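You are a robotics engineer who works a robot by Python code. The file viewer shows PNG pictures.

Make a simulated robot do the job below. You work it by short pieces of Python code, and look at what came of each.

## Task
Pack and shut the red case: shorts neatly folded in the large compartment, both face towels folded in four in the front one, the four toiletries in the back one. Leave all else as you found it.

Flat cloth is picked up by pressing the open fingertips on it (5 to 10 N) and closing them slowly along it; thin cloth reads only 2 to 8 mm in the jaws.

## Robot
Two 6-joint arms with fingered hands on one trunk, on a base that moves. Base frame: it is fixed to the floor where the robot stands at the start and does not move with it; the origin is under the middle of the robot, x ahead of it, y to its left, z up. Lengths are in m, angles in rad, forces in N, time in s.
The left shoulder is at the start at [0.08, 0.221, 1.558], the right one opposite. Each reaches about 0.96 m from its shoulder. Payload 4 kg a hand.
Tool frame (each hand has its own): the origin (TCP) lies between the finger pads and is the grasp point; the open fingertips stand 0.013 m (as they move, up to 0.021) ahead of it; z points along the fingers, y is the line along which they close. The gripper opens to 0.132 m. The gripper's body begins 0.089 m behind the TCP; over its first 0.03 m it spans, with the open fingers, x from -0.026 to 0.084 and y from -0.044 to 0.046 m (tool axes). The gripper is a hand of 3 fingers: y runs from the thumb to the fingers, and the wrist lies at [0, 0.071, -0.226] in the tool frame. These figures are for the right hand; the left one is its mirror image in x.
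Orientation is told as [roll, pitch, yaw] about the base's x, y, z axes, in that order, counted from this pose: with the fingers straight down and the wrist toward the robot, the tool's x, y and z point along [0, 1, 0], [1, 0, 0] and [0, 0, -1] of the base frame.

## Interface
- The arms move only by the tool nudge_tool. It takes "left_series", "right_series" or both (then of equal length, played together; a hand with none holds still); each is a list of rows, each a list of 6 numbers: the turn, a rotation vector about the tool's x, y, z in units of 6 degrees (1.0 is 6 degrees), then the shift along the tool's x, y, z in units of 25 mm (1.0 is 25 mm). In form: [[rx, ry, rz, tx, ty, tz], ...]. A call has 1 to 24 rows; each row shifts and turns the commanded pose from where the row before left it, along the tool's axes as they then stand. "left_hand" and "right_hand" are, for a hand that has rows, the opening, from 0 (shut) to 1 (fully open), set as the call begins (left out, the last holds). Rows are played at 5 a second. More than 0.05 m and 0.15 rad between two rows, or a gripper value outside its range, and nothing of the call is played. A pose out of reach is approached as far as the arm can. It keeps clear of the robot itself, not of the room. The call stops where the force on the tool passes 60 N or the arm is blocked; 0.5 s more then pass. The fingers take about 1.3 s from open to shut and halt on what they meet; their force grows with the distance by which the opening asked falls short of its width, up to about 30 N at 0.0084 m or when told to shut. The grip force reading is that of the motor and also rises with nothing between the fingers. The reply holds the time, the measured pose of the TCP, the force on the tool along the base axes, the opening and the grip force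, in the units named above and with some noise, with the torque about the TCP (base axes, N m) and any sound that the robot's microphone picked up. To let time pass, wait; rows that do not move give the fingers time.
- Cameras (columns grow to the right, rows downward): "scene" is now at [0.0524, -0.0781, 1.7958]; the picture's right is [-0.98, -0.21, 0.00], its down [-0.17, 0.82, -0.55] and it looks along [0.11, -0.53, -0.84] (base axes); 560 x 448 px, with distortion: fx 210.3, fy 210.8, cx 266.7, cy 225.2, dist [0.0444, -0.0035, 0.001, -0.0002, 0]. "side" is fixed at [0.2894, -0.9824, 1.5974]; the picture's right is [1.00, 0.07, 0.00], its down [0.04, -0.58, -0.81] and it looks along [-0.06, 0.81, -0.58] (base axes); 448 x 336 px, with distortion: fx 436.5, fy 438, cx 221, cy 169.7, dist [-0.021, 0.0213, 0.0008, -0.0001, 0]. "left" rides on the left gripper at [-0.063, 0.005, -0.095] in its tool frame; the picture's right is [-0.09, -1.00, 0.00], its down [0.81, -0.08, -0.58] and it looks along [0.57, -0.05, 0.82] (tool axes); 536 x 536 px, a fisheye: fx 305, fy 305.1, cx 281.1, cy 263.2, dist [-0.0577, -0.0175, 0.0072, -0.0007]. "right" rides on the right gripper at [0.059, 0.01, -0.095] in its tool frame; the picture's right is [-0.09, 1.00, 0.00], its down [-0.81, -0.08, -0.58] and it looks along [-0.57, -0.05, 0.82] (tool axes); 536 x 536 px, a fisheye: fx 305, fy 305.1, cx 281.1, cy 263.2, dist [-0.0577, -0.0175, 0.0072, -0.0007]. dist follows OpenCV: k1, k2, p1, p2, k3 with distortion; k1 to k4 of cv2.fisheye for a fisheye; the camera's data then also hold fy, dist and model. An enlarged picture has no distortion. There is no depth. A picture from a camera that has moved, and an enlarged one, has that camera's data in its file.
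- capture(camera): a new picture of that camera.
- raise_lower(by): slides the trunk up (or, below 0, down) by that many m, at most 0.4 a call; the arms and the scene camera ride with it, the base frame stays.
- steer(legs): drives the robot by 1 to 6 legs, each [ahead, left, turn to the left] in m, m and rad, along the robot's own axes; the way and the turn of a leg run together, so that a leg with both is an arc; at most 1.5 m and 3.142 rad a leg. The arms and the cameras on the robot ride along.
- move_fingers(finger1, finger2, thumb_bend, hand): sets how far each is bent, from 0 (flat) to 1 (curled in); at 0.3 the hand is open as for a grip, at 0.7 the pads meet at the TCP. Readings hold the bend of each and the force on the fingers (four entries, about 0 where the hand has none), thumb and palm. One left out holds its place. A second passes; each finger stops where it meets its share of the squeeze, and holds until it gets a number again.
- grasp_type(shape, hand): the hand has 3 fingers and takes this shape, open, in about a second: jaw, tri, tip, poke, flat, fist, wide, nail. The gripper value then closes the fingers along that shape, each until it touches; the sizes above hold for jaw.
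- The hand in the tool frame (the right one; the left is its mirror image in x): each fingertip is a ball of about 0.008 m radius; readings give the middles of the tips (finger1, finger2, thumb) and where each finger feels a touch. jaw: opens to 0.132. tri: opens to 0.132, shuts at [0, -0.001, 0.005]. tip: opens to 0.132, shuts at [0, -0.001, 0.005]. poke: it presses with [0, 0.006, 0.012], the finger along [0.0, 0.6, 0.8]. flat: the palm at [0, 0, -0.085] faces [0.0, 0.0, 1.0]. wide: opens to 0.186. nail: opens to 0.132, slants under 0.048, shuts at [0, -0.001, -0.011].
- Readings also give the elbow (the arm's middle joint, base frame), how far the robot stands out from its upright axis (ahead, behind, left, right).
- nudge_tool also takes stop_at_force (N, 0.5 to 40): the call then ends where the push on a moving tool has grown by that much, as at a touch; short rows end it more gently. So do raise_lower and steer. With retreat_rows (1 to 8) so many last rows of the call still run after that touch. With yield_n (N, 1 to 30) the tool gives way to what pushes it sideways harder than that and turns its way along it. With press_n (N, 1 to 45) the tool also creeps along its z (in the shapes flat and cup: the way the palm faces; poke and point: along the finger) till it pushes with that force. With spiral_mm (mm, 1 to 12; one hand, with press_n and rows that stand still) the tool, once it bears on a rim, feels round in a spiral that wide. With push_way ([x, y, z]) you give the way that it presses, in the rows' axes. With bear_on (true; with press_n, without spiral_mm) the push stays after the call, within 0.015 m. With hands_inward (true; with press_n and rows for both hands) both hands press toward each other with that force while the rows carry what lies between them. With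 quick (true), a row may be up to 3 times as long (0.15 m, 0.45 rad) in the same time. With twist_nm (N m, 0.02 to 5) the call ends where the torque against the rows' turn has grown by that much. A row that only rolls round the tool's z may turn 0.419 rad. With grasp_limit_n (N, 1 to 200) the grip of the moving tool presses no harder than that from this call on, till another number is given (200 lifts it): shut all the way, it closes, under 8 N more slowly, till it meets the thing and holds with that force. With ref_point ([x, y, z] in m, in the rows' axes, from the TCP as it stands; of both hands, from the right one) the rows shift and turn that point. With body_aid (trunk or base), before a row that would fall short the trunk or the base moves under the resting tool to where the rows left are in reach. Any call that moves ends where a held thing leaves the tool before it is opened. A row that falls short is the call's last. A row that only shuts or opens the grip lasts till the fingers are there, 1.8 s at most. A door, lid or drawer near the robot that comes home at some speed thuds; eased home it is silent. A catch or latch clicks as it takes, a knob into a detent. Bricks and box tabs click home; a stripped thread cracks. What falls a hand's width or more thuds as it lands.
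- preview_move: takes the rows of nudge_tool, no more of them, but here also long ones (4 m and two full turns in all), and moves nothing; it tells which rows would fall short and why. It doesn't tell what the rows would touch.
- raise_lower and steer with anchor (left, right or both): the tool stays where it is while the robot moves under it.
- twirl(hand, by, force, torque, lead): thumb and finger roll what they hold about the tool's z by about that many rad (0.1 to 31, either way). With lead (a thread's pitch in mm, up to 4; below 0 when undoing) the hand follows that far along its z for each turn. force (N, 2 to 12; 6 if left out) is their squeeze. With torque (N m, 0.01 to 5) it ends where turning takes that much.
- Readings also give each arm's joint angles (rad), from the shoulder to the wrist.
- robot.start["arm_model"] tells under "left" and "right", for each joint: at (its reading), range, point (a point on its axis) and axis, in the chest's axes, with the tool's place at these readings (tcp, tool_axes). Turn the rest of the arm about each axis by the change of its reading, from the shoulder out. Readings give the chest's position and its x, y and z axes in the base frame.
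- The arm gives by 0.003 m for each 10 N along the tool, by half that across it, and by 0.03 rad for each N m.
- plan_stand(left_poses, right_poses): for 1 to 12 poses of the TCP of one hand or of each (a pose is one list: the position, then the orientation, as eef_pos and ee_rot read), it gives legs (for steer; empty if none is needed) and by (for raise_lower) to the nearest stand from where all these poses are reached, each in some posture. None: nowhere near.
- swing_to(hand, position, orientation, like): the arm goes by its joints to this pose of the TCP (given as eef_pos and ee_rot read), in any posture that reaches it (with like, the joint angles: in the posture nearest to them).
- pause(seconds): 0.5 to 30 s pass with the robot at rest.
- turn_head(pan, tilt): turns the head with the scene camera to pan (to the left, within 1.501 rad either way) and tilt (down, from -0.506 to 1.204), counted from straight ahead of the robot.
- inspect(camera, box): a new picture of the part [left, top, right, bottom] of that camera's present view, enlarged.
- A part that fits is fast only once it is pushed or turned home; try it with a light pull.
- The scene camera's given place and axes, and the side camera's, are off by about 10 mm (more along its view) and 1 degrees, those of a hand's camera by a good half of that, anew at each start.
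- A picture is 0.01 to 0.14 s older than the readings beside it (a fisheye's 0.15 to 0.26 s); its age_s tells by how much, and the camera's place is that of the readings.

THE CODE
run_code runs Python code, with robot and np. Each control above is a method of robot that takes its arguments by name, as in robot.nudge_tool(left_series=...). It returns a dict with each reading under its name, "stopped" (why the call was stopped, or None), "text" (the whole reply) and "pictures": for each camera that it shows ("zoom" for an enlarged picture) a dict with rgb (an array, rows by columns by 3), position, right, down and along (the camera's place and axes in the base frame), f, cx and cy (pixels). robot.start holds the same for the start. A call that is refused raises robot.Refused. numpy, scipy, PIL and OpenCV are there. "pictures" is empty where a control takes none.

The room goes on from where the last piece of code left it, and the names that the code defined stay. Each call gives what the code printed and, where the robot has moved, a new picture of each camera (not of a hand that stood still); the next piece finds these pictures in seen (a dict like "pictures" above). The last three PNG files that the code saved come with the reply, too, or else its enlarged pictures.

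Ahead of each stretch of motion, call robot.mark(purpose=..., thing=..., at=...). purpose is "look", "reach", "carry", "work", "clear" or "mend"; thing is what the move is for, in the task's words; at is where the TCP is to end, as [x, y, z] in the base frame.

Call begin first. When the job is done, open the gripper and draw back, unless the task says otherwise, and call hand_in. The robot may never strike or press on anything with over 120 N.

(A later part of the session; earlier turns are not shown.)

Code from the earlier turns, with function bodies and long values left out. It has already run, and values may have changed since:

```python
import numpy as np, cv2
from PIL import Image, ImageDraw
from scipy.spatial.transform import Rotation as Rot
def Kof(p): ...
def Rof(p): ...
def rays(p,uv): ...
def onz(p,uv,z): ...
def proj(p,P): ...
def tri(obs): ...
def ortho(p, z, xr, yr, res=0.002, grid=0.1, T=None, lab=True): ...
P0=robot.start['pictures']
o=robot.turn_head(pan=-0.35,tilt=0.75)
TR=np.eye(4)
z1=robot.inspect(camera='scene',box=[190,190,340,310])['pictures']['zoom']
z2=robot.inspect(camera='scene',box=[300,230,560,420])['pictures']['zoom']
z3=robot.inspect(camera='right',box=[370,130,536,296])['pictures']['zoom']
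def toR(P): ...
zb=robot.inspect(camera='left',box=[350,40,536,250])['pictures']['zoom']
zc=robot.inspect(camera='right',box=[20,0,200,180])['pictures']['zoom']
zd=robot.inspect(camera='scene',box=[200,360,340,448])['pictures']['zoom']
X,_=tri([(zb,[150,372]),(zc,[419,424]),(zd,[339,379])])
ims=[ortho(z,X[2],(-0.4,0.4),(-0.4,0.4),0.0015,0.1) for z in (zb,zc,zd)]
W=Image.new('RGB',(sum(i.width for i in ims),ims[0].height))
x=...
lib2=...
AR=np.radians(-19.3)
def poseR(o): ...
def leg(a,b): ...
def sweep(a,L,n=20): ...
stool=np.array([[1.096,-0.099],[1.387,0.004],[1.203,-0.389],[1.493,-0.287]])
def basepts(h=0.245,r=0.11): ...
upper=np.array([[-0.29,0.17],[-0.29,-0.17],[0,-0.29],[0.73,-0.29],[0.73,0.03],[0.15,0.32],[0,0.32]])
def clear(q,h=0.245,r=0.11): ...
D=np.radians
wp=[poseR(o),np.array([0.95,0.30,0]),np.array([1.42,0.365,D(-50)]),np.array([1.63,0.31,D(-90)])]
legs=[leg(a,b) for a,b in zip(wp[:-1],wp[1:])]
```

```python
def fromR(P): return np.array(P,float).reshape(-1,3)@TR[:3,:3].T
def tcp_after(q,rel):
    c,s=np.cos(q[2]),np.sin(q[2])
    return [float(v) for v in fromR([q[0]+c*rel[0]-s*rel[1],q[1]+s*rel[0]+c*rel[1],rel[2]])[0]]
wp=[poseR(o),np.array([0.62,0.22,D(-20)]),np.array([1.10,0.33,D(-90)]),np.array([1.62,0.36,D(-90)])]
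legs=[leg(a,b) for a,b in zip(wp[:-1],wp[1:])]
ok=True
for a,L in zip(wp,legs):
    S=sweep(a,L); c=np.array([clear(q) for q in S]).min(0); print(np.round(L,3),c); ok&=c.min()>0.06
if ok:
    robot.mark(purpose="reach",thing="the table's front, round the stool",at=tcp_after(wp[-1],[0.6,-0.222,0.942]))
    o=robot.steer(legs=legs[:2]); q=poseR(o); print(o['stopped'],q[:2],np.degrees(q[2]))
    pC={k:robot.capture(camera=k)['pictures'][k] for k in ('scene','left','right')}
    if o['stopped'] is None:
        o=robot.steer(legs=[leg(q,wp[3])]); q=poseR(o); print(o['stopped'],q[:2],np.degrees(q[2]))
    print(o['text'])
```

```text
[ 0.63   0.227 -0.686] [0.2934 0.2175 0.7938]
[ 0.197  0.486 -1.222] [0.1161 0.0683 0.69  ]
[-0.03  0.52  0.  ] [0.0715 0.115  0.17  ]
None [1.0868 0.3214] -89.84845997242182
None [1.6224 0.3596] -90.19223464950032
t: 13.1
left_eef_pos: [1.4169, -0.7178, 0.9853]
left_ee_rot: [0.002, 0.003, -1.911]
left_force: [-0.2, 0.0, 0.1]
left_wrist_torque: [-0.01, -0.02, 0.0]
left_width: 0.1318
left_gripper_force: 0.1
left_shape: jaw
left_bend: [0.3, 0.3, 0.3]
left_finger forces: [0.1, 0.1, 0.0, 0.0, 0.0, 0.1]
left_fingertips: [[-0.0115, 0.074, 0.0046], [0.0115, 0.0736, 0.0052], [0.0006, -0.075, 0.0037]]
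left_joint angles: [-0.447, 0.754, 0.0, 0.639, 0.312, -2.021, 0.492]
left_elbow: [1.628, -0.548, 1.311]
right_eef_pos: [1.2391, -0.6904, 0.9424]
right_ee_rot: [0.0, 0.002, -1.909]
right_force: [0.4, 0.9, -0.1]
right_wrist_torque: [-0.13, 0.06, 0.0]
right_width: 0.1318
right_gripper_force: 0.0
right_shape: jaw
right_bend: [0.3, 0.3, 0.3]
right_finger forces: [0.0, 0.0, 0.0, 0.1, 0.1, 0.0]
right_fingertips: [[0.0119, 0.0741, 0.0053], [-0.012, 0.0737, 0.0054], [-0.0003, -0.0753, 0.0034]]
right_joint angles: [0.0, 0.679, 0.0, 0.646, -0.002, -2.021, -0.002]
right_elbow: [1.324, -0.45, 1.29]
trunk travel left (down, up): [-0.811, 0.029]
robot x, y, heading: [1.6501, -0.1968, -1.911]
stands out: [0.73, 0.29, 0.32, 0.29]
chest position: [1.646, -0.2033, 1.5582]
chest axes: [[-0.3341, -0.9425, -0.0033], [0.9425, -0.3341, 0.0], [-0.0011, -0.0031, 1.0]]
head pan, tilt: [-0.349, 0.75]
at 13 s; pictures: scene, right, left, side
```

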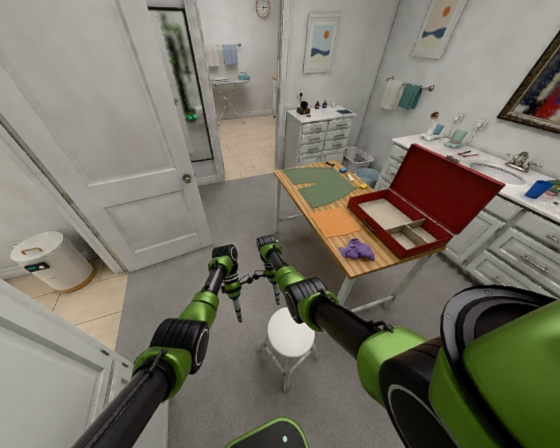

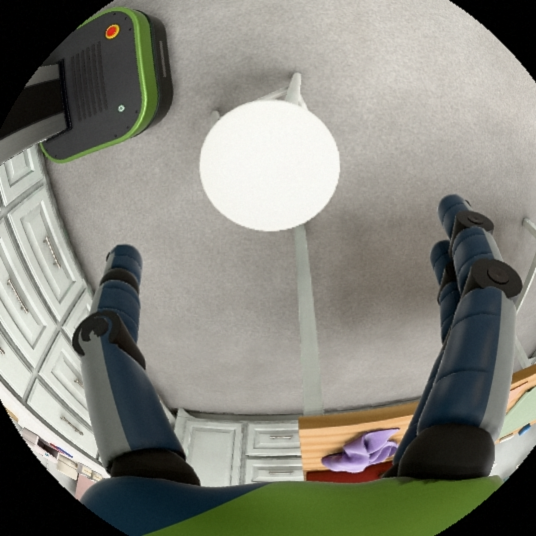

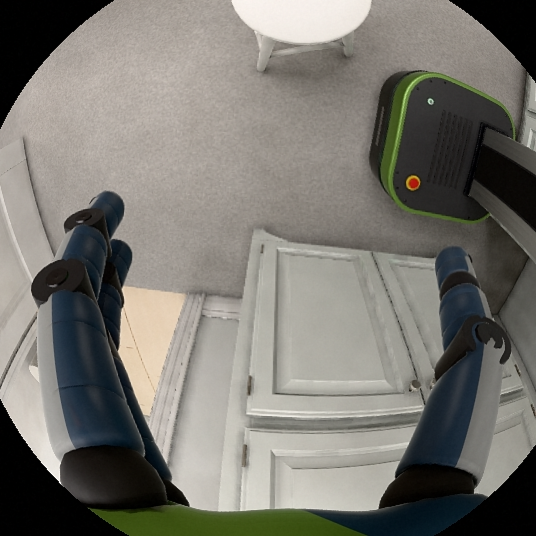

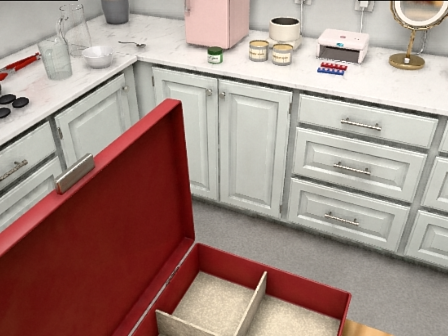

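```python
pD={k:seen[k] for k in seen}
L=pD['left']; S=pD['scene']
print('left cam: stool feet',toR(onz(L,[[261,69],[349,54]],0.005)))
print('left cam: wardrobe foot',toR(onz(L,[[255,230],[263,229]],0)))
print('scene: stool feet',toR(onz(S,[[259,349],[285,390],[316,357]],0.005)))
ims=[ortho(z,0,(1.0,2.6),(-1.0,0.8),0.003,0.1,T=TR) for z in (L,S)]
def hcat(ims):
    W=Image.new('RGB',(sum(i.width for i in ims),max(i.height for i in ims))); x=0
    for i in ims: W.paste(i,(x,0)); x+=i.width
    return W
hcat(ims).save('o1.png')
zD1=robot.inspect(camera='scene',box=[270,140,410,260])['pictures']['zoom']
zD2=robot.inspect(camera='scene',box=[330,140,510,290])['pictures']['zoom']
def sv(p,name,k=2):
    im=Image.fromarray(p['rgb']); im.resize((int(im.width*k),int(im.height*k)),Image.LANCZOS).save(name)
sv(zD1,'o2.png'); sv(zD2,'o3.png')
```

```text
left cam: stool feet [[ 1.4731 -0.2844  0.005 ]
 [ 1.3735  0.0082  0.005 ]]
left cam: wardrobe foot [[ 2.1153 -0.2653  0.    ]
 [ 2.1081 -0.2332  0.    ]]
scene: stool feet [[ 1.4523 -0.2994  0.005 ]
 [ 1.3643 -0.0088  0.005 ]
 [ 1.0687 -0.1041  0.005 ]]
at 13 s; pictures: o1.png, o2.png, o3.png
```

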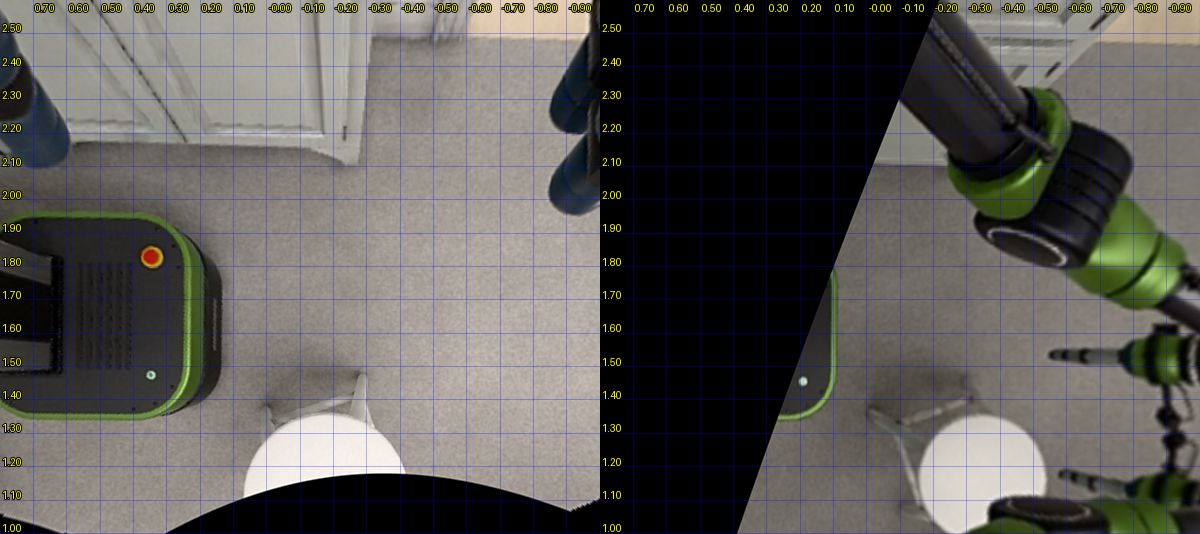

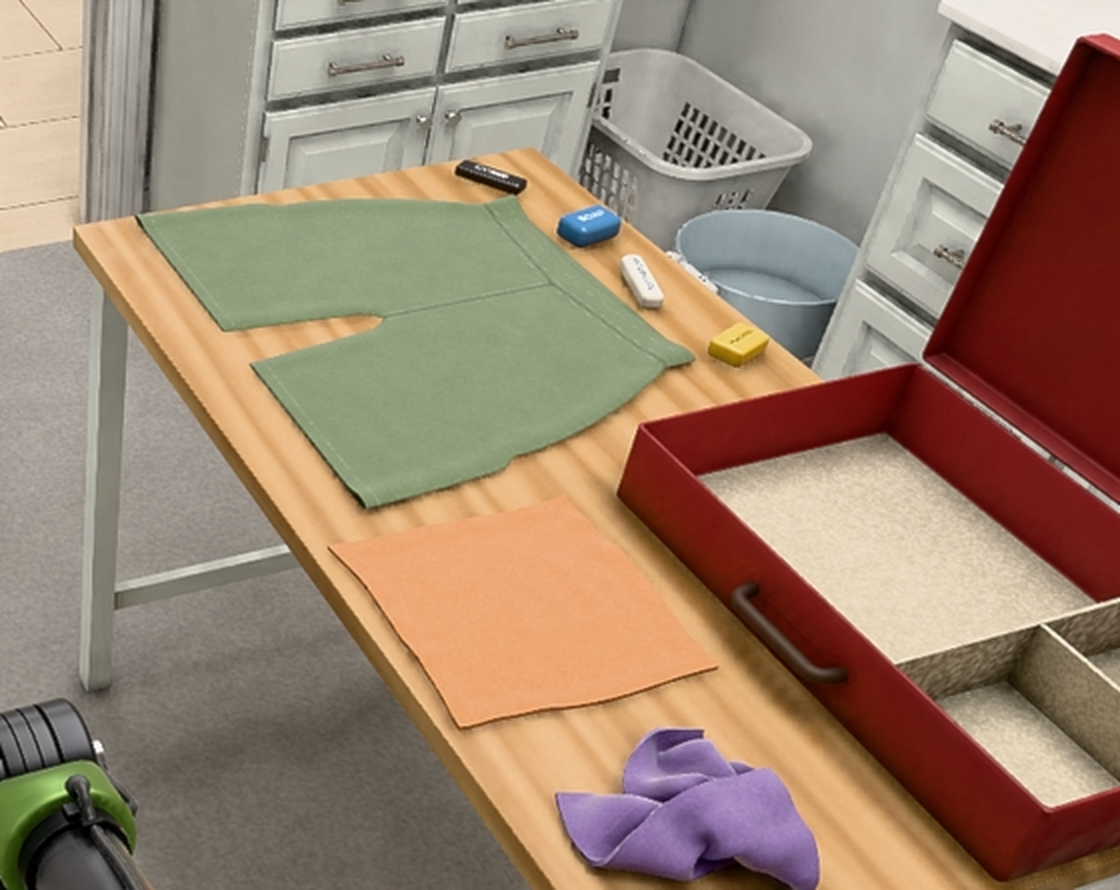

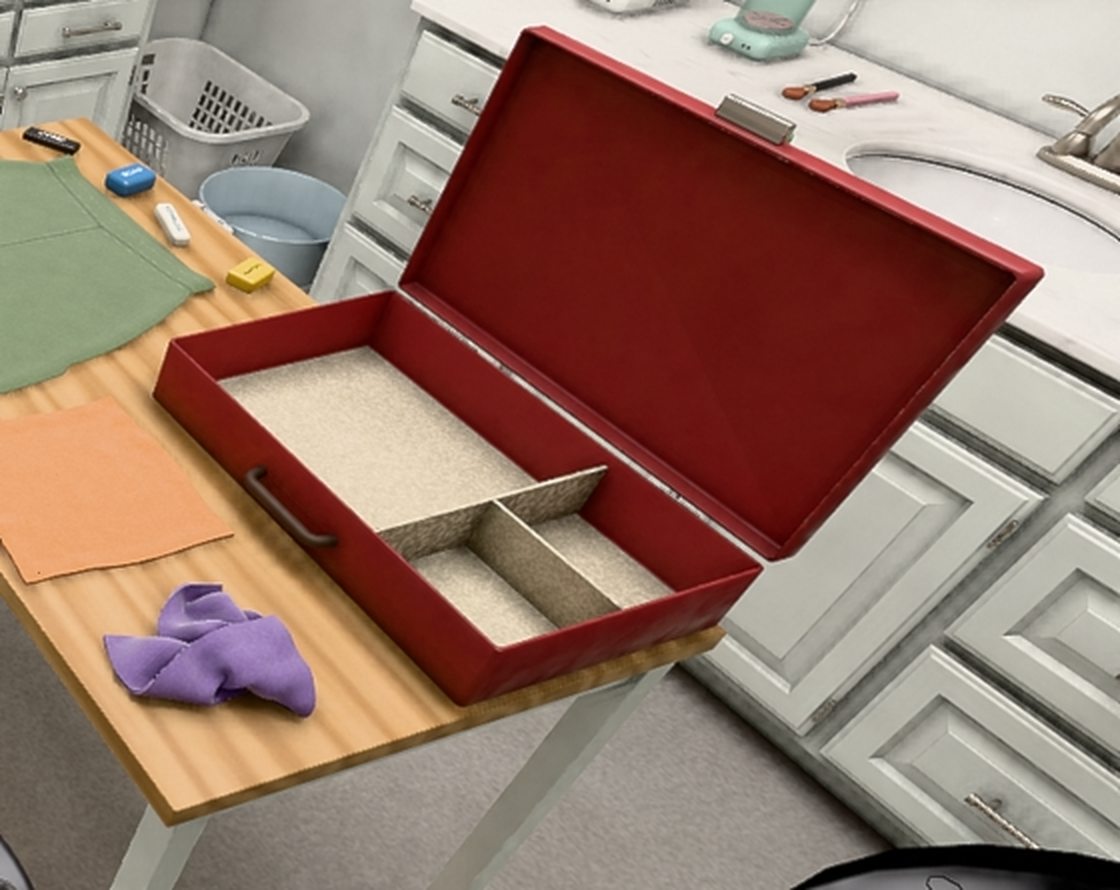

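```python
# work frame W: x = towards the back of the table (robot's ahead at the table), y = robot's left
TW=np.eye(4); TW[:3,:3]=Rot.from_euler('z',AR+np.pi).as_matrix()
def toW(P): return np.array(P,float).reshape(-1,3)@TW[:3,:3]
def fromW(P): return np.array(P,float).reshape(-1,3)@TW[:3,:3].T
a=ortho(zD1,0.8,(-1.05,-0.1),(0.1,1.65),0.0012,0.1,T=TW); a.save('o1.png')
a=ortho(zD2,0.89,(-1.05,-0.1),(0.1,1.65),0.0012,0.1,T=TW); a.save('o2.png')
stool=np.array([[1.08,-0.1],[1.375,0.004],[1.19,-0.389],[1.475,-0.287]])
wp=[poseR(o),np.array([1.70,0.22,D(-180)]),np.array([1.775,-0.02,D(-180)]),np.array([1.775,-0.48,D(-180)]),np.array([1.56,-0.85,D(-180)])]
legs=[leg(a,b) for a,b in zip(wp[:-1],wp[1:])]
for a,L in zip(wp,legs):
    S=sweep(a,L); c=np.array([clear(q) for q in S]).min(0); print(np.round(L,3),c)
```

```text
[ 0.048  0.171 -1.567] [0.0785 0.094  0.0724]
[-0.075  0.24   0.   ] [0.0776 0.255  0.045 ]
[0.   0.46 0.  ] [0.037 0.495 0.045]
[0.215 0.37  0.   ] [0.0441 0.955  0.0461]
at 13 s; pictures: o1.png, o2.png
```

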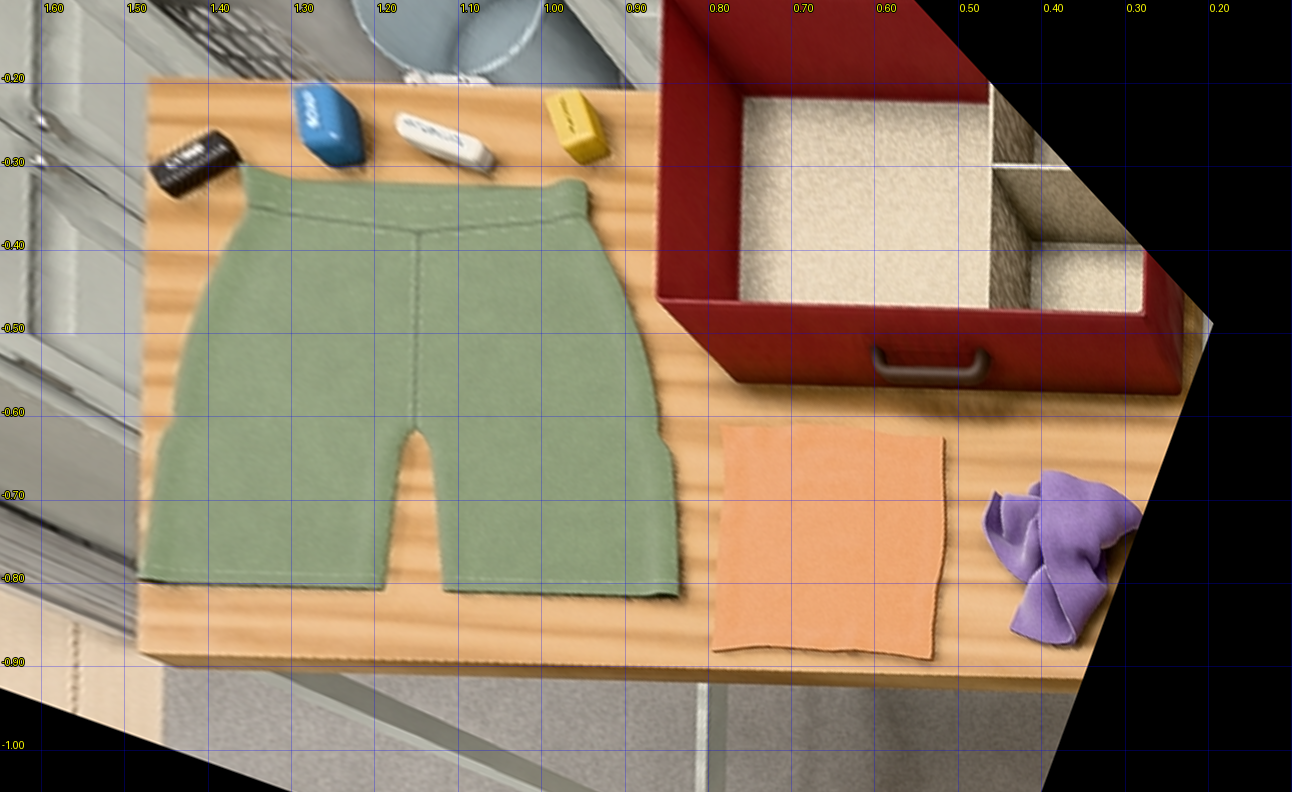

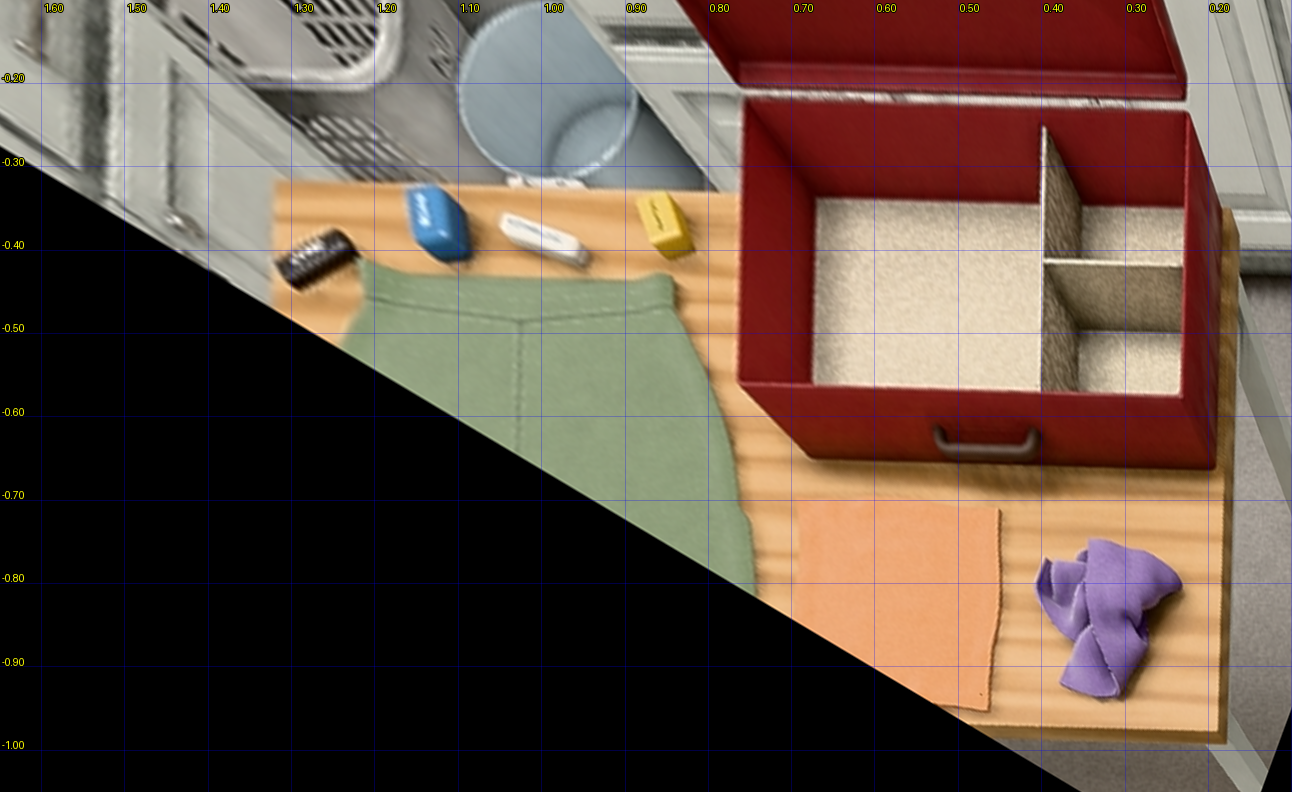

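```python
import pickle
VIEWS={}
VIEWS['D']=dict(o={k:v for k,v in o.items() if k!='pictures'},z1=zD1,z2=zD2,**pD)
robot.mark(purpose="reach",thing="the table's front, past the stool",at=tcp_after(wp[-1],[0.6,-0.222,0.942]))
o=robot.steer(legs=legs[:2]); q=poseR(o); print(o['stopped'],q[:2],np.degrees(q[2]))
VIEWS['E']=dict(o={k:v for k,v in o.items() if k!='pictures'},**{k:robot.capture(camera=k)['pictures'][k] for k in ('scene','left','right')})
if o['stopped'] is None and abs(q[0]-1.775)<0.02:
    o=robot.steer(legs=[leg(q,wp[3]),leg(wp[3],wp[4])]); q=poseR(o); print(o['stopped'],q[:2],np.degrees(q[2]))
print(o['text'])
```

```text
None [ 1.7886 -0.0229] 182.13460537617996
None [ 1.5555 -0.8421] 179.7281826366305
t: 25.3
left_eef_pos: [0.6737, -1.0737, 0.9854]
left_ee_rot: [0.002, 0.003, 2.796]
left_force: [0.1, 0.3, -0.4]
left_wrist_torque: [-0.06, 0.01, -0.01]
left_width: 0.1318
left_gripper_force: 0.1
left_shape: jaw
left_bend: [0.3, 0.3, 0.3]
left_finger forces: [0.0, 0.0, 0.0, 0.0, 0.0, 0.0]
left_fingertips: [[-0.0115, 0.074, 0.0046], [0.0115, 0.0736, 0.0052], [0.0006, -0.075, 0.0037]]
left_joint angles: [-0.447, 0.754, 0.0, 0.641, 0.312, -2.021, 0.492]
left_elbow: [0.842, -1.286, 1.311]
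right_eef_pos: [0.7019, -0.8961, 0.9423]
right_ee_rot: [0.002, 0.002, 2.798]
right_force: [0.4, -1.0, -0.2]
right_wrist_torque: [0.16, 0.04, 0.03]
right_width: 0.1318
right_gripper_force: 0.0
right_shape: jaw
right_bend: [0.3, 0.3, 0.3]
right_finger forces: [0.0, 0.0, 0.0, 0.1, 0.0, 0.1]
right_fingertips: [[0.0119, 0.0741, 0.0053], [-0.012, 0.0737, 0.0054], [-0.0003, -0.0753, 0.0034]]
right_joint angles: [0.0, 0.677, 0.0, 0.648, -0.002, -2.023, -0.002]
right_elbow: [0.942, -0.983, 1.29]
trunk travel left (down, up): [-0.811, 0.029]
robot x, y, heading: [1.1897, -1.3089, 2.8]
stands out: [0.73, 0.29, 0.32, 0.29]
chest position: [1.1873, -1.3045, 1.5582]
chest axes: [[-0.941, 0.3384, -0.0031], [-0.3384, -0.941, 0.0012], [-0.0026, 0.0022, 1.0]]
head pan, tilt: [-0.349, 0.75]
at 25 s; pictures: scene, right, left, side
```

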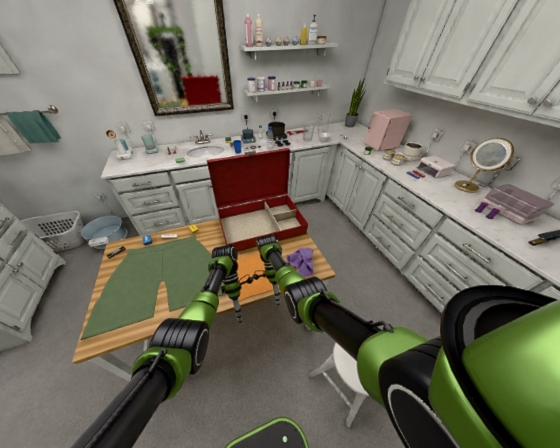

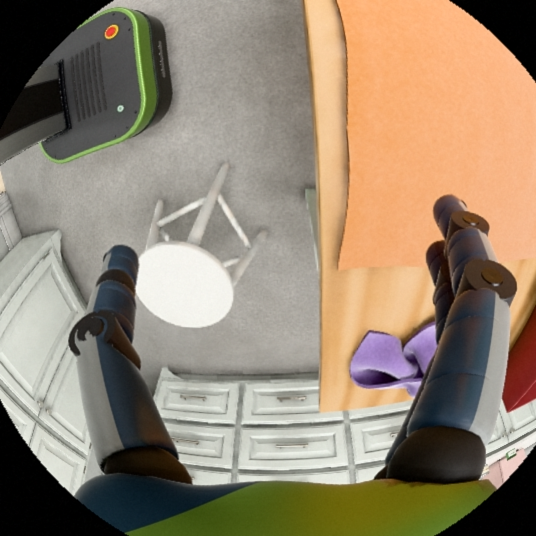

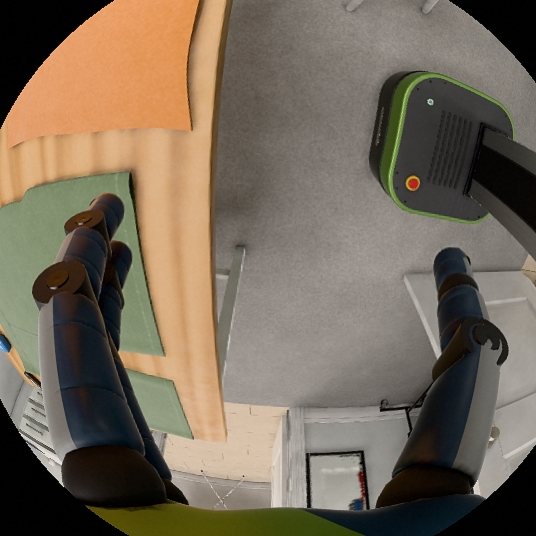

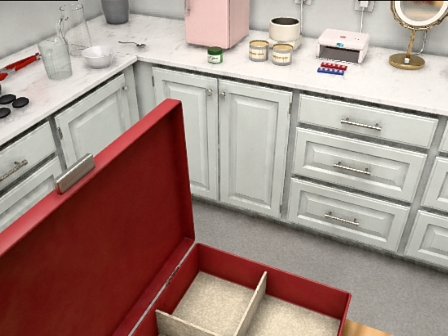

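```python
def zoom(cam,box): return robot.inspect(camera=cam,box=[int(b) for b in box])['pictures']['zoom']
def rd(o): return {k:v for k,v in o.items() if k!='pictures'}
VIEWS['F']=dict(o=rd(o),**{k:seen[k] for k in seen})
zF1=zoom('scene',[65,215,245,365]); zF2=zoom('scene',[195,140,345,290]); zF3=zoom('scene',[100,205,210,275])
VIEWS['F'].update(z1=zF1,z2=zF2,z3=zF3)
sv(zF1,'o1.png'); sv(zF2,'o2.png'); sv(zF3,'o3.png')
print(o['t'])
```

```text
25.3
at 25 s; pictures: o1.png, o2.png, o3.png
```

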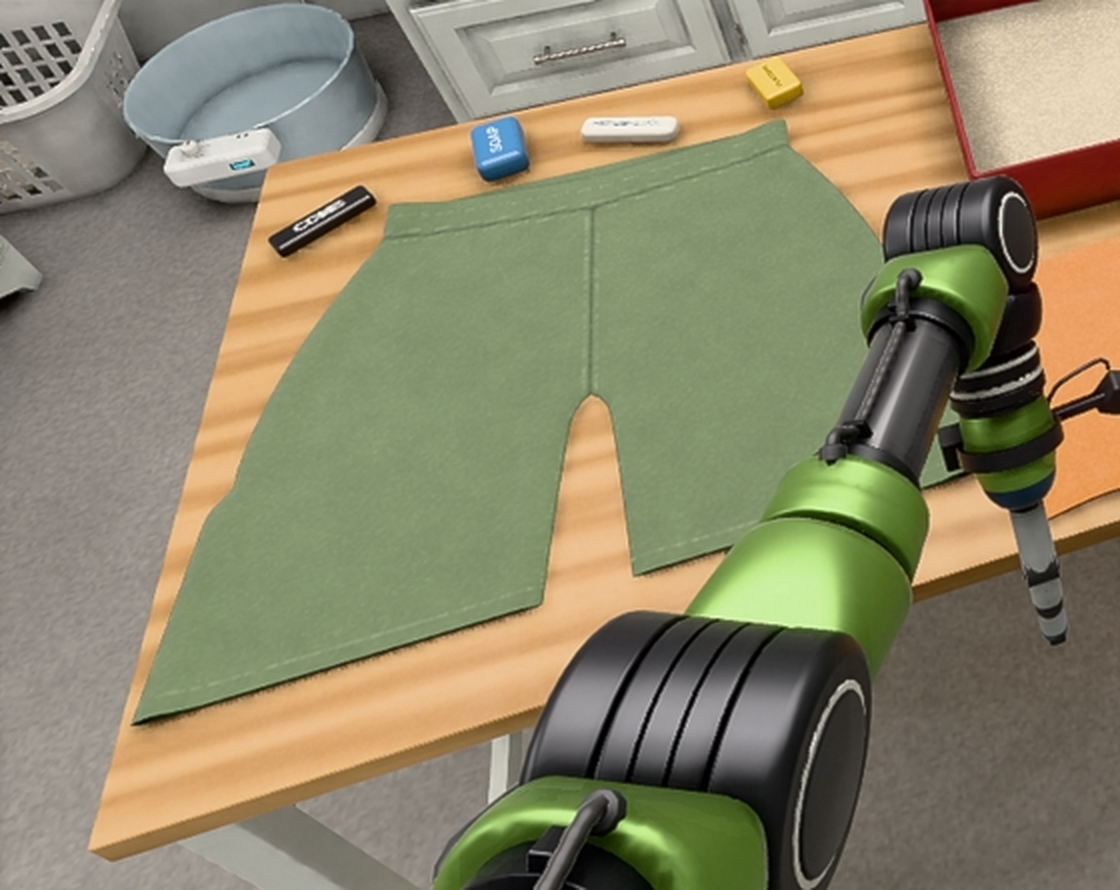

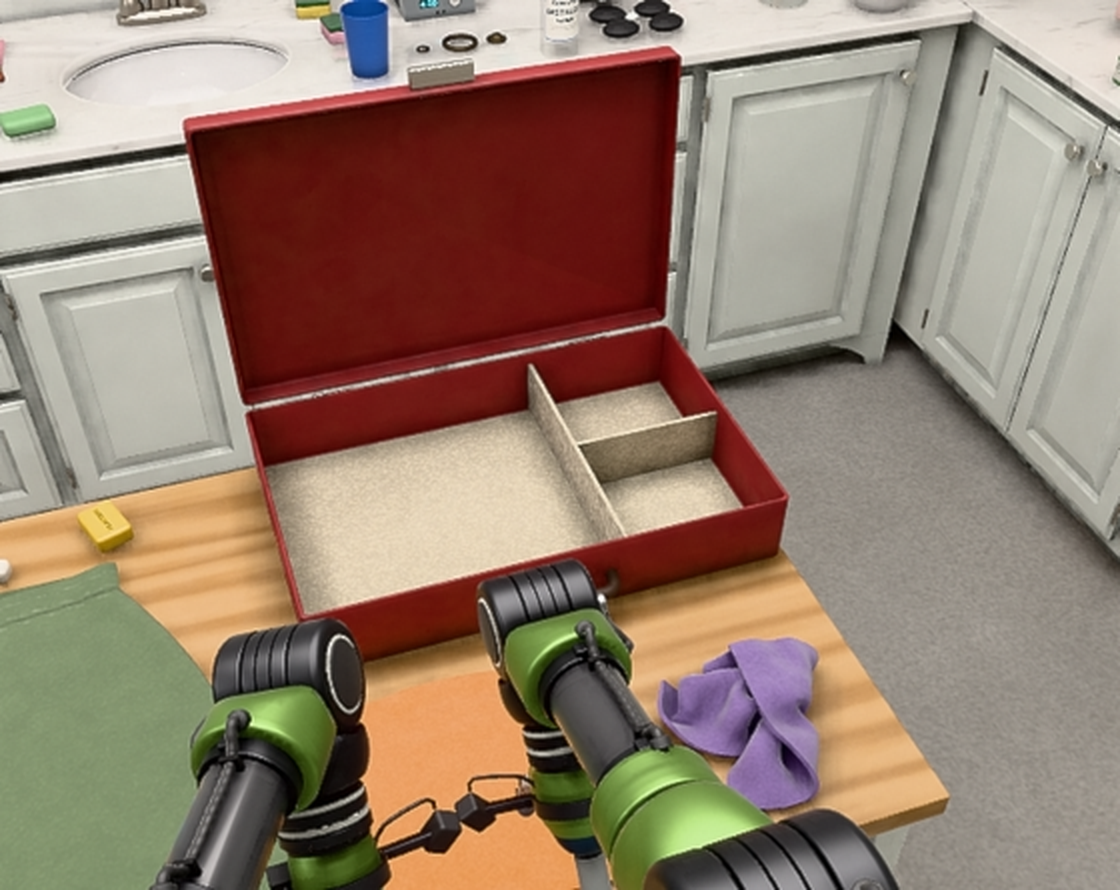

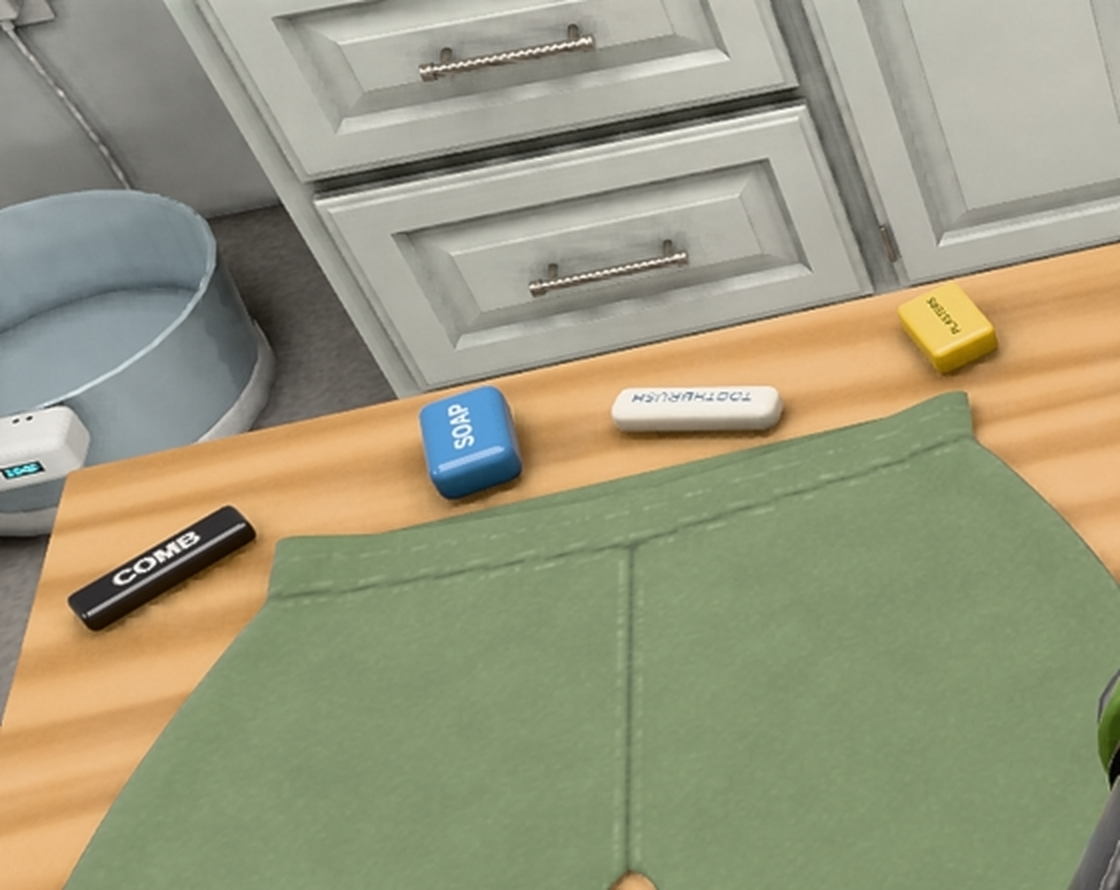

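```python
from scipy.optimize import least_squares
CAL={'scene':np.zeros(6),'left':np.zeros(6),'right':np.zeros(6),'side':np.zeros(6)}
def fix(p,cam,c=None):
    c=CAL[cam] if c is None else c
    R=Rof(p); U,_,Vt=np.linalg.svd(R); R=U@Vt
    R2=R@Rot.from_rotvec(c[:3]).as_matrix(); q=dict(p)
    q['position']=p['position']+R@c[3:]; q['right'],q['down'],q['along']=R2.T
    return q
OBS=[]
def add(p,cam,k,d,sig=1.0):
    for n,uv in d.items(): OBS.append((p,cam,n,(np.array(uv,float)+0.5)/k-0.5,sig))
add(zD1,'scene',2,dict(TFL=(75,227),TBL=(533,148),SHLo=(135,216),SHLi=(225,330),SHRi=(250,364),SHRo=(366,506),SWL=(517,197),SWR=(694,360),SJ=(553,284),OFL=(329,546),OBL=(560,495),OBR=(718,666),OFR=(460,727),CFL=(639,423),CBL=(920,364),DJ=(1042,625)),1.5)
add(zD2,'scene',2,dict(CFL=(171,340),CBL=(396,291),CFR=(497,648),CBR=(762,566),DJ=(497,501),DB=(606,466),TFR=(173,813),OBR=(233,535),OFR=(27,583),LTL=(527,30),LTR=(1030,276)),1.5)
add(zF1,'scene',2,dict(TFL=(89,848),TBL=(268,166),SHLo=(133,722),SHLi=(541,602),SHRi=(635,574),SWL=(389,204),SWR=(785,120),SJ=(592,209)),1.5)
add(zF2,'scene',2,dict(CBL=(246,411),CFL=(302,619),CFR=(788,496),CBR=(665,326),DJ=(578,445),DB=(531,364),TFR=(948,797),SWR=(116,563),LTL=(185,130),LTR=(680,56)),1.5)
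add(z2,'scene',1,dict(TFR=(15,68),TFL=(489,72),OFR=(129,70),OFL=(227,74),OBL=(276,167),SHRo=(256,92),SHRi=(367,94),SHLi=(397,95),SHLo=(510,94),CFL=(308,172)),1.5)
add(VIEWS['F']['left'],'left',1,dict(OFL=(191,130),OBL=(10,148),SHRo=(131,173),SHRi=(164,355),SHLi=(173,380),SHLo=(193,438),TFL=(226,441)),1.2)
add(VIEWS['F']['right'],'right',1,dict(OFR=(338,268),TFR=(320,412)),1.2)
add(P0['right'],'right',2,dict(TFR=(880,700),OFR=(708,888),OBR=(458,868)),2)
OBS=[x for x in OBS if not (x[0] is P0['right'] and x[2]=='TFR')]
def BA(OBS,fixed={},free_cams=('scene','left','right'),onplane=(),verbose=True):
    names=sorted({x[2] for x in OBS}-set(fixed))
    names=[n for n in names if sum(x[2]==n for x in OBS)>1]
    ob=[x for x in OBS if x[2] in names or x[2] in fixed]
    X0=[tri([(fix(x[0],x[1]),x[3]) for x in ob if x[2]==n])[0] for n in names]
    pics={}
    for x in ob: pics.setdefault(id(x[0]),(x[0],x[1],[]))[2].append(x)
    nc=len(free_cams)
    def res(v):
        C=dict(CAL); C.update({c:v[6*i:6*i+6] for i,c in enumerate(free_cams)})
        X=dict(zip(names,v[6*nc+1:].reshape(-1,3))); X.update(fixed); r=[]
        for p,cam,xs in pics.values():
            uv=proj(fix(p,cam,C[cam]),[X[x[2]] for x in xs])
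            r.append(((uv-[x[3] for x in xs])/np.array([x[4] for x in xs])[:,None]).ravel())
        for c in free_cams:
            s=1 if c in('scene','side') else 0.6
            r.append(C[c]/(s*np.array([.012,.012,.012,.008,.008,.012])))
        r.append(np.array([(X[n][2]-v[6*nc]-dz)/0.002 for n,dz in onplane if n in X]+[(v[6*nc]-0.8)/0.05]))
        return np.concatenate(r)
    v0=np.concatenate([CAL[c] for c in free_cams]+[[0.8]]+X0)
    s=least_squares(res,v0,loss='soft_l1',x_scale=0.01)
    for i,c in enumerate(free_cams): CAL[c]=s.x[6*i:6*i+6]
    X=dict(zip(names,s.x[6*nc+1:].reshape(-1,3)))
    if verbose:
        print('rms',np.sqrt(np.mean(s.fun**2)),'plane',s.x[6*nc]); print(CAL)
        XX=dict(X); XX.update(fixed)
        for x in ob:
            e=proj(fix(x[0],x[1]),XX[x[2]])[0]-x[3]
            if np.linalg.norm(e)>2.5*x[4]: print('big',x[1],x[2],e)
    return X
PL=[(n,0) for n in('TFL','TBL','TFR')]+[(n,0.003) for n in('OFL','OBL','OBR','OFR')]+[(n,0.005) for n in('SHLo','SHLi','SHRi','SHRo','SWL','SWR','SJ')]
X=BA(OBS,onplane=PL)
for n in X: print(n,toW(X[n])[0])
```

```text
rms 0.3433945926136759 plane 0.8163307199163582
{'scene': array([-0.0025, -0.0071, -0.0019, -0.0036, -0.0003, -0.0074]), 'left': array([-0.001 ,  0.0014, -0.0014, -0.0024,  0.0004,  0.0022]), 'right': array([-0.0002, -0.0046,  0.0034, -0.0046, -0.0013, -0.0009]), 'side': array([0., 0., 0., 0., 0., 0.])}
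CBL [-0.2515  0.7426  0.9029]
CBR [-0.271   0.2213  0.9067]
CFL [-0.5906  0.7518  0.905 ]
CFR [-0.6044  0.2281  0.908 ]
DB [-0.2702  0.3987  0.893 ]
DJ [-0.4266  0.3985  0.8902]
LTL [-0.2336  0.7434  1.2423]
LTR [-0.2476  0.2169  1.2443]
OBL [-0.648   0.7637  0.8197]
OBR [-0.6573  0.5048  0.8194]
OFL [-0.9085  0.7759  0.819 ]
OFR [-0.9178  0.5177  0.8206]
SHLi [-0.8379  1.1634  0.8209]
SHLo [-0.8316  1.4432  0.8225]
SHRi [-0.8394  1.0918  0.8208]
SHRo [-0.8461  0.8157  0.8216]
SJ [-0.4228  1.1203  0.8212]
SWL [-0.345   1.3164  0.8217]
SWR [-0.365   0.9216  0.8218]
TBL [-0.2369  1.444   0.8162]
TFL [-0.9099  1.4584  0.8156]
TFR [-0.9373  0.225   0.8144]
at 25 s; pictures: none, as the robot has not moved
```

```python
AW=np.radians(159.43); TW=np.eye(4); TW[:3,:3]=Rot.from_euler('z',AW).as_matrix(); RW=TW[:3,:3]
AM=robot.start['arm_model']; JI=[0,1,3,4,5,6]
ARM={}
for h in('left','right'):
    m=AM[h]; ax=np.array(m['axis'])[JI]; ax/=np.linalg.norm(ax,axis=1,keepdims=True)
    Rt=np.array(m['tool_axes']).T; U,_,Vt=np.linalg.svd(Rt)
    ARM[h]=dict(at=np.array(m['at'])[JI],rng=np.array(m['range'])[JI],pt=np.array(m['point'])[JI],ax=ax,tcp=np.array(m['tcp']),R=U@Vt)
def rod(a,t):
    K=np.array([[0,-a[2],a[1]],[a[2],0,-a[0]],[-a[1],a[0],0]]); return np.eye(3)+np.sin(t)*K+(1-np.cos(t))*K@K
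def fk(h,q):
    A=ARM[h]; R=np.eye(3); t=np.zeros(3); pts=[]; axs=[]
    for i in range(6):
        pts.append(R@A['pt'][i]+t); axs.append(R@A['ax'][i])
        Ri=rod(A['ax'][i],q[i]-A['at'][i]); t=R@(A['pt'][i]-Ri@A['pt'][i])+t; R=R@Ri
    return R@A['tcp']+t,R@A['R'],np.array(pts),np.array(axs)
def ik(h,p,R,q0,it=40):
    q=np.array(q0,float); rng=ARM[h]['rng']
    for _ in range(it):
        pp,RR,pts,axs=fk(h,q); e=np.r_[p-pp,0.3*Rot.from_matrix(R@RR.T).as_rotvec()]
        if np.linalg.norm(e)<2e-4: break
        J=np.vstack([np.cross(axs,pp-pts).T,0.3*axs.T])
        dq=J.T@np.linalg.solve(J@J.T+1e-4*np.eye(6),e); dq*=min(1,0.4/np.abs(dq).max())
        q=np.clip(q+dq,rng[:,0],rng[:,1])
    return q,np.linalg.norm(e)
RD=np.array([[0,1,0],[1,0,0],[0,0,-1.]]).T
def Rtool(yaw,tilt=0,tdir=0):
    # yaw: direction of the tool's y (thumb->fingers), deg; tilt: the fingers point 'tilt' deg off the vertical toward direction tdir
    R=Rot.from_euler('z',np.radians(yaw)).as_matrix()@RD
    a=np.array([np.sin(np.radians(tdir)),-np.cos(np.radians(tdir)),0])
    return Rot.from_rotvec(a*np.radians(tilt)).as_matrix()@R
def Rread(o,h): return Rot.from_euler('xyz',o[h+'_ee_rot']).as_matrix()@RD
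def qread(o,h): return np.array(o[h+'_joint angles'])[JI]
for h in('left','right'):
    p,R,pts,_=fk(h,qread(o,h)); C=np.array(o['chest axes']).T
    print(C@p+o['chest position'],o[h+'_eef_pos'],Rot.from_matrix((C@R).T@Rread(o,h)).as_rotvec())
print(Rtool(0,30,0)[:,2])
for dz in(0,-0.15,-0.3):
  print('trunk',dz)
  for yaw in(-135,-90,-45,0,45,90,135):
    s=''
    for z in (0.83,1.1):
      for y in(-0.4,-0.2,0,0.2):
        for x in np.arange(0.2,0.95,0.1):
            q0=ARM['right']['at'].copy(); q0[4]=-1.5; q0[3]=0.5*np.sin(np.radians(yaw)); q0[5]=-np.radians(yaw)*0.8
            best=min([ik('right',np.array([x,y,z-1.558-dz]),Rtool(yaw),q0*np.array([1,1,1,a,1,b]),25)[1] for a,b in((1,1),(-1,-1),(1,-1))])
            s+='#' if best<1e-3 else '.'
        s+=' '
      s+=' | '
    print(f'{yaw:5d}',s)
```

```text
[ 0.6762 -1.0748  0.9883] [0.6737, -1.0737, 0.9854] [ 0.0057  0.001  -0.0001]
[ 0.7054 -0.8978  0.9444] [0.7019, -0.8961, 0.9423] [0.0026 0.0021 0.0004]
[ 0.5    0.    -0.866]
trunk 0
 -135 ####.... #####... #.###... ###.....  | ..####.. .######. #.####.. ###.....  | 
  -90 ####.... ####.... ####.... ###.....  | .....#.. ....##.. ######.. #####...  | 
  -45 ###..... ####.... ####.... ##......  | ........ .....#.. #....... ####....  | 
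    0 ###..... ####.... ###..... ##......  | ........ ........ ........ ........  | 
   45 ####.... ####.... ###..... #.......  | ........ .....#.. ........ ........  | 
   90 ####.... ####.... ####.... #.......  | ######.. ....##.. ........ ........  | 
  135 #####... #####... ####.... ##......  | #.####.. .######. ..####.. ..###...  | 
trunk -0.15
 -135 ######.. ######.. #.####.. ###.#...  | ....###. ...####. ...####. ##...#..  | 
  -90 ...##... ######.. #####... ####....  | ........ .....#.. ....##.. ######..  | 
  -45 ....#... ........ #####... ####....  | ........ ........ ........ ....#...  | 
    0 ....#... ........ ........ ###.....  | ........ ........ ........ ........  | 
   45 #####... ........ ........ ........  | ........ ........ ........ ........  | 
   90 #####... #####... ...##... ........  | ....##.. ........ ........ ........  | 
  135 ######.. ######.. .####... .###....  | ..#####. ...####. ....##.. ....#...  | 
trunk -0.3
 -135 ..####.. ..#####. ..####.. ##...#..  | .....##. .....##. ....###. .....#..  | 
  -90 .....#.. ....##.. ######.. #####...  | ........ ........ .....#.. ...###..  | 
  -45 ........ ........ ........ #####...  | ........ ........ ........ ........  | 
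    0 ........ ........ ........ ........  | ........ ........ ........ ........  | 
   45 .....#.. ........ ........ ........  | ........ ........ ........ ........  | 
   90 .#####.. .....#.. .....#.. ........  | .....#.. ........ ........ ........  | 
  135 ..#####. ..#####. ...###.. ...##...  | .....##. .....##. .....#.. ........  |
at 25 s; pictures: none, as the robot has not moved
```

```python
lib3=r'''
def wrap(a): return (a+np.pi)%(2*np.pi)-np.pi
def sang(a,u,v):
    u=u-a*(a@u); v=v-a*(a@v); return np.arctan2(a@np.cross(u,v),u@v)
for h,A in ARM.items():
    A['w_tool']=A['R'].T@(A['pt'][4]-A['tcp']); A['L1']=np.linalg.norm(A['pt'][2]-A['pt'][1]); A['L2']=np.linalg.norm(A['pt'][4]-A['pt'][2])
    A['e0']=sang(A['ax'][2],A['pt'][2]-A['pt'][1],A['pt'][4]-A['pt'][2])
def aik(h,p,R):
    """all solutions (q, margin); p,R in the chest frame; margin<0: beyond a limit (rad; reach counts 5 rad/m)"""
    A=ARM[h]; pt,ax,at,rng=A['pt'],A['ax'],A['at'],A['rng']; w=p+R@A['w_tool']; out=[]
    for back in (0,1):
        d1=wrap(sang(ax[0],pt[4]-pt[1],w-pt[1])+back*np.pi); R1=rod(ax[0],d1); v=R1.T@(w-pt[1]); d=np.linalg.norm(v)
        c=(d*d-A['L1']**2-A['L2']**2)/(2*A['L1']*A['L2']); e=np.arccos(np.clip(c,-1,1)); d3=e-A['e0']; R3=rod(ax[2],d3)
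        d2=sang(ax[1],pt[2]-pt[1]+R3@(pt[4]-pt[2]),v); R123=R1@rod(ax[1],d2)@R3
        M=R123.T@R@A['R'].T; a=M@ax[5]; th=np.arccos(np.clip(a@ax[3],-1,1)); th0=sang(ax[4],ax[3],ax[5])
        for s in(1,-1):
            d5=s*np.sign(th0)*th-th0; R5=rod(ax[4],d5); d4=sang(ax[3],R5@ax[5],a); N=(rod(ax[3],d4)@R5).T@M
            d6=sang(ax[5],ax[4],N@ax[4]); q=wrap(at+np.array([d1,d2,d3,d4,d5,d6]))
            m=np.minimum(q-rng[:,0],rng[:,1]-q); m=min(m.min(),5*(A['L1']+A['L2']-0.008-d))
            out.append((q,m))
    return out
def poseW(o):
    x,y,h=o['robot x, y, heading']; q=toW([x,y,0])[0]; return np.array([q[0],q[1],wrap(h-AW)])
def chestW(st,zc):
    R=Rot.from_euler('z',st[2]).as_matrix(); return np.array([st[0],st[1],zc])+R@[0.004,-0.002,0],R
def solve(h,st,zc,p,R,qprev=None):
    c,C=chestW(st,zc); S=aik(h,C.T@(np.array(p)-c),C.T@R)
    if qprev is None: return max(S,key=lambda s:s[1])
    return min(S,key=lambda s:np.abs(wrap(s[0]-qprev)).sum())
def caps(h,st,zc,q):
    c,C=chestW(st,zc); p,R,pts,axs=fk(h,q); sg=1 if h=='right' else -1
    L=[(pts[1],pts[2],0.062),(pts[2],pts[3],0.055),(pts[3],pts[4],0.05),(pts[4],p+R@[0,0,-0.125],0.05),(p+R@[0,0,-0.1],p+R@[0,0,-0.015],0.03),(p+R@[sg*0.02,0.005,-0.125],p+R@[sg*0.065,0.01,-0.105],0.02)]
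    return [(c+C@a,c+C@b,r) for a,b,r in L]
def segd(a,b,c,d):
    t=np.linspace(0,1,12)[:,None]; P=a+t*(b-a); u=d-c; s=np.clip((P-c)@u/(u@u),0,1)[:,None]
    return np.linalg.norm(P-c-s*u,axis=1).min()
def armgap(st,zc,ql,qr):
    return min(segd(a,b,c,d)-r-s for a,b,r in caps('left',st,zc,ql) for c,d,s in caps('right',st,zc,qr))
def bodygap(h,st,zc,q):
    c,C=chestW(st,zc); g=1
    for i,(a,b,r) in enumerate(caps(h,st,zc,q)):
        t=np.linspace(0.6 if i==0 else 0,1,8)[:,None]; P=(a+t*(b-a)-c)@C
        for lo,hi in (([-0.2,-0.13,-1.5],[-0.06,0.13,0]),([-0.28,-0.15,-0.13],[0.1,0.15,0.15])):
            g=min(g,np.linalg.norm(np.maximum(np.maximum(lo-P,P-hi),0),axis=1).min()-r)
    return g
def tcpW(o,h): return toW(o[h+'_eef_pos'])[0],RW.T@Rread(o,h)
'''
exec(lib3)
for h in('left','right'):
    p,R=tcpW(o,h); print(solve(h,poseW(o),1.558,p,R,qread(o,h)),qread(o,h))
print(poseW(o))
for n in X: print(n,toW(X[n])[0])
LF=fix(VIEWS['F']['left'],'left'); RF=fix(VIEWS['F']['right'],'right')
print('leg FL foot',toW(onz(LF,[[236,247],[246,247]],0)),toW(onz(fix(zD1,'scene'),np.array([[80,690],[110,690]])/2,0)))
print('leg FR foot',toW(onz(RF,[[306,190],[315,188]],0)))
print('stool',toW(onz(RF,[[224,167],[264,233],[160,202]],0.005)))
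print('door',toW(onz(LF,[[403,277]],0.01)))
ZT=0.816
ortho(fix(zF1,'scene'),ZT+0.005,(-1.0,-0.15),(0.7,1.55),0.001,0.05,T=TW).save('o1.png')
```

```text
(array([-0.4506,  0.79  ,  0.5578,  0.3083, -1.9847,  0.4788]), np.float64(0.013825982741711984)) [-0.447  0.754  0.641  0.312 -2.021  0.492]
(array([ 0.0071,  0.7011,  0.59  , -0.0015, -1.9948, -0.0062]), np.float64(0.012339904312584027)) [ 0.     0.677  0.648 -0.002 -2.023 -0.002]
[-1.5737  0.8074  0.0174]
CBL [-0.2679  0.7369  0.9029]
CBR [-0.2759  0.2152  0.9067]
CFL [-0.6071  0.7385  0.905 ]
CFR [-0.6093  0.2147  0.908 ]
DB [-0.279   0.3927  0.893 ]
DJ [-0.4353  0.3889  0.8902]
LTL [-0.25    0.7381  1.2423]
LTR [-0.2523  0.2114  1.2443]
OBL [-0.6648  0.7491  0.8197]
OBR [-0.6683  0.4902  0.8194]
OFL [-0.9255  0.7556  0.819 ]
OFR [-0.9291  0.4973  0.8206]
SHLi [-0.8635  1.1446  0.8209]
SHLo [-0.8634  1.4244  0.8225]
SHRi [-0.8634  1.0729  0.8208]
SHRo [-0.8639  0.7968  0.8216]
SJ [-0.4475  1.1106  0.8212]
SWL [-0.3741  1.3084  0.8217]
SWR [-0.3853  0.9133  0.8218]
TBL [-0.2688  1.4384  0.8162]
TFL [-0.942   1.4378  0.8156]
TFR [-0.9421  0.2042  0.8144]
leg FL foot [[-0.8866  1.4028  0.    ]
 [-0.9289  1.3986  0.    ]] [[-0.9293  1.3988 -0.    ]
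 [-0.8832  1.3831 -0.    ]]
leg FR foot [[-0.9125  0.2505  0.    ]
 [-0.8793  0.2563  0.    ]]
stool [[-1.1965  0.3691  0.005 ]
 [-1.0839  0.0859  0.005 ]
 [-1.4765  0.2671  0.005 ]]
door [[-1.67   1.478  0.01 ]]
at 25 s; pictures: o1.png
```

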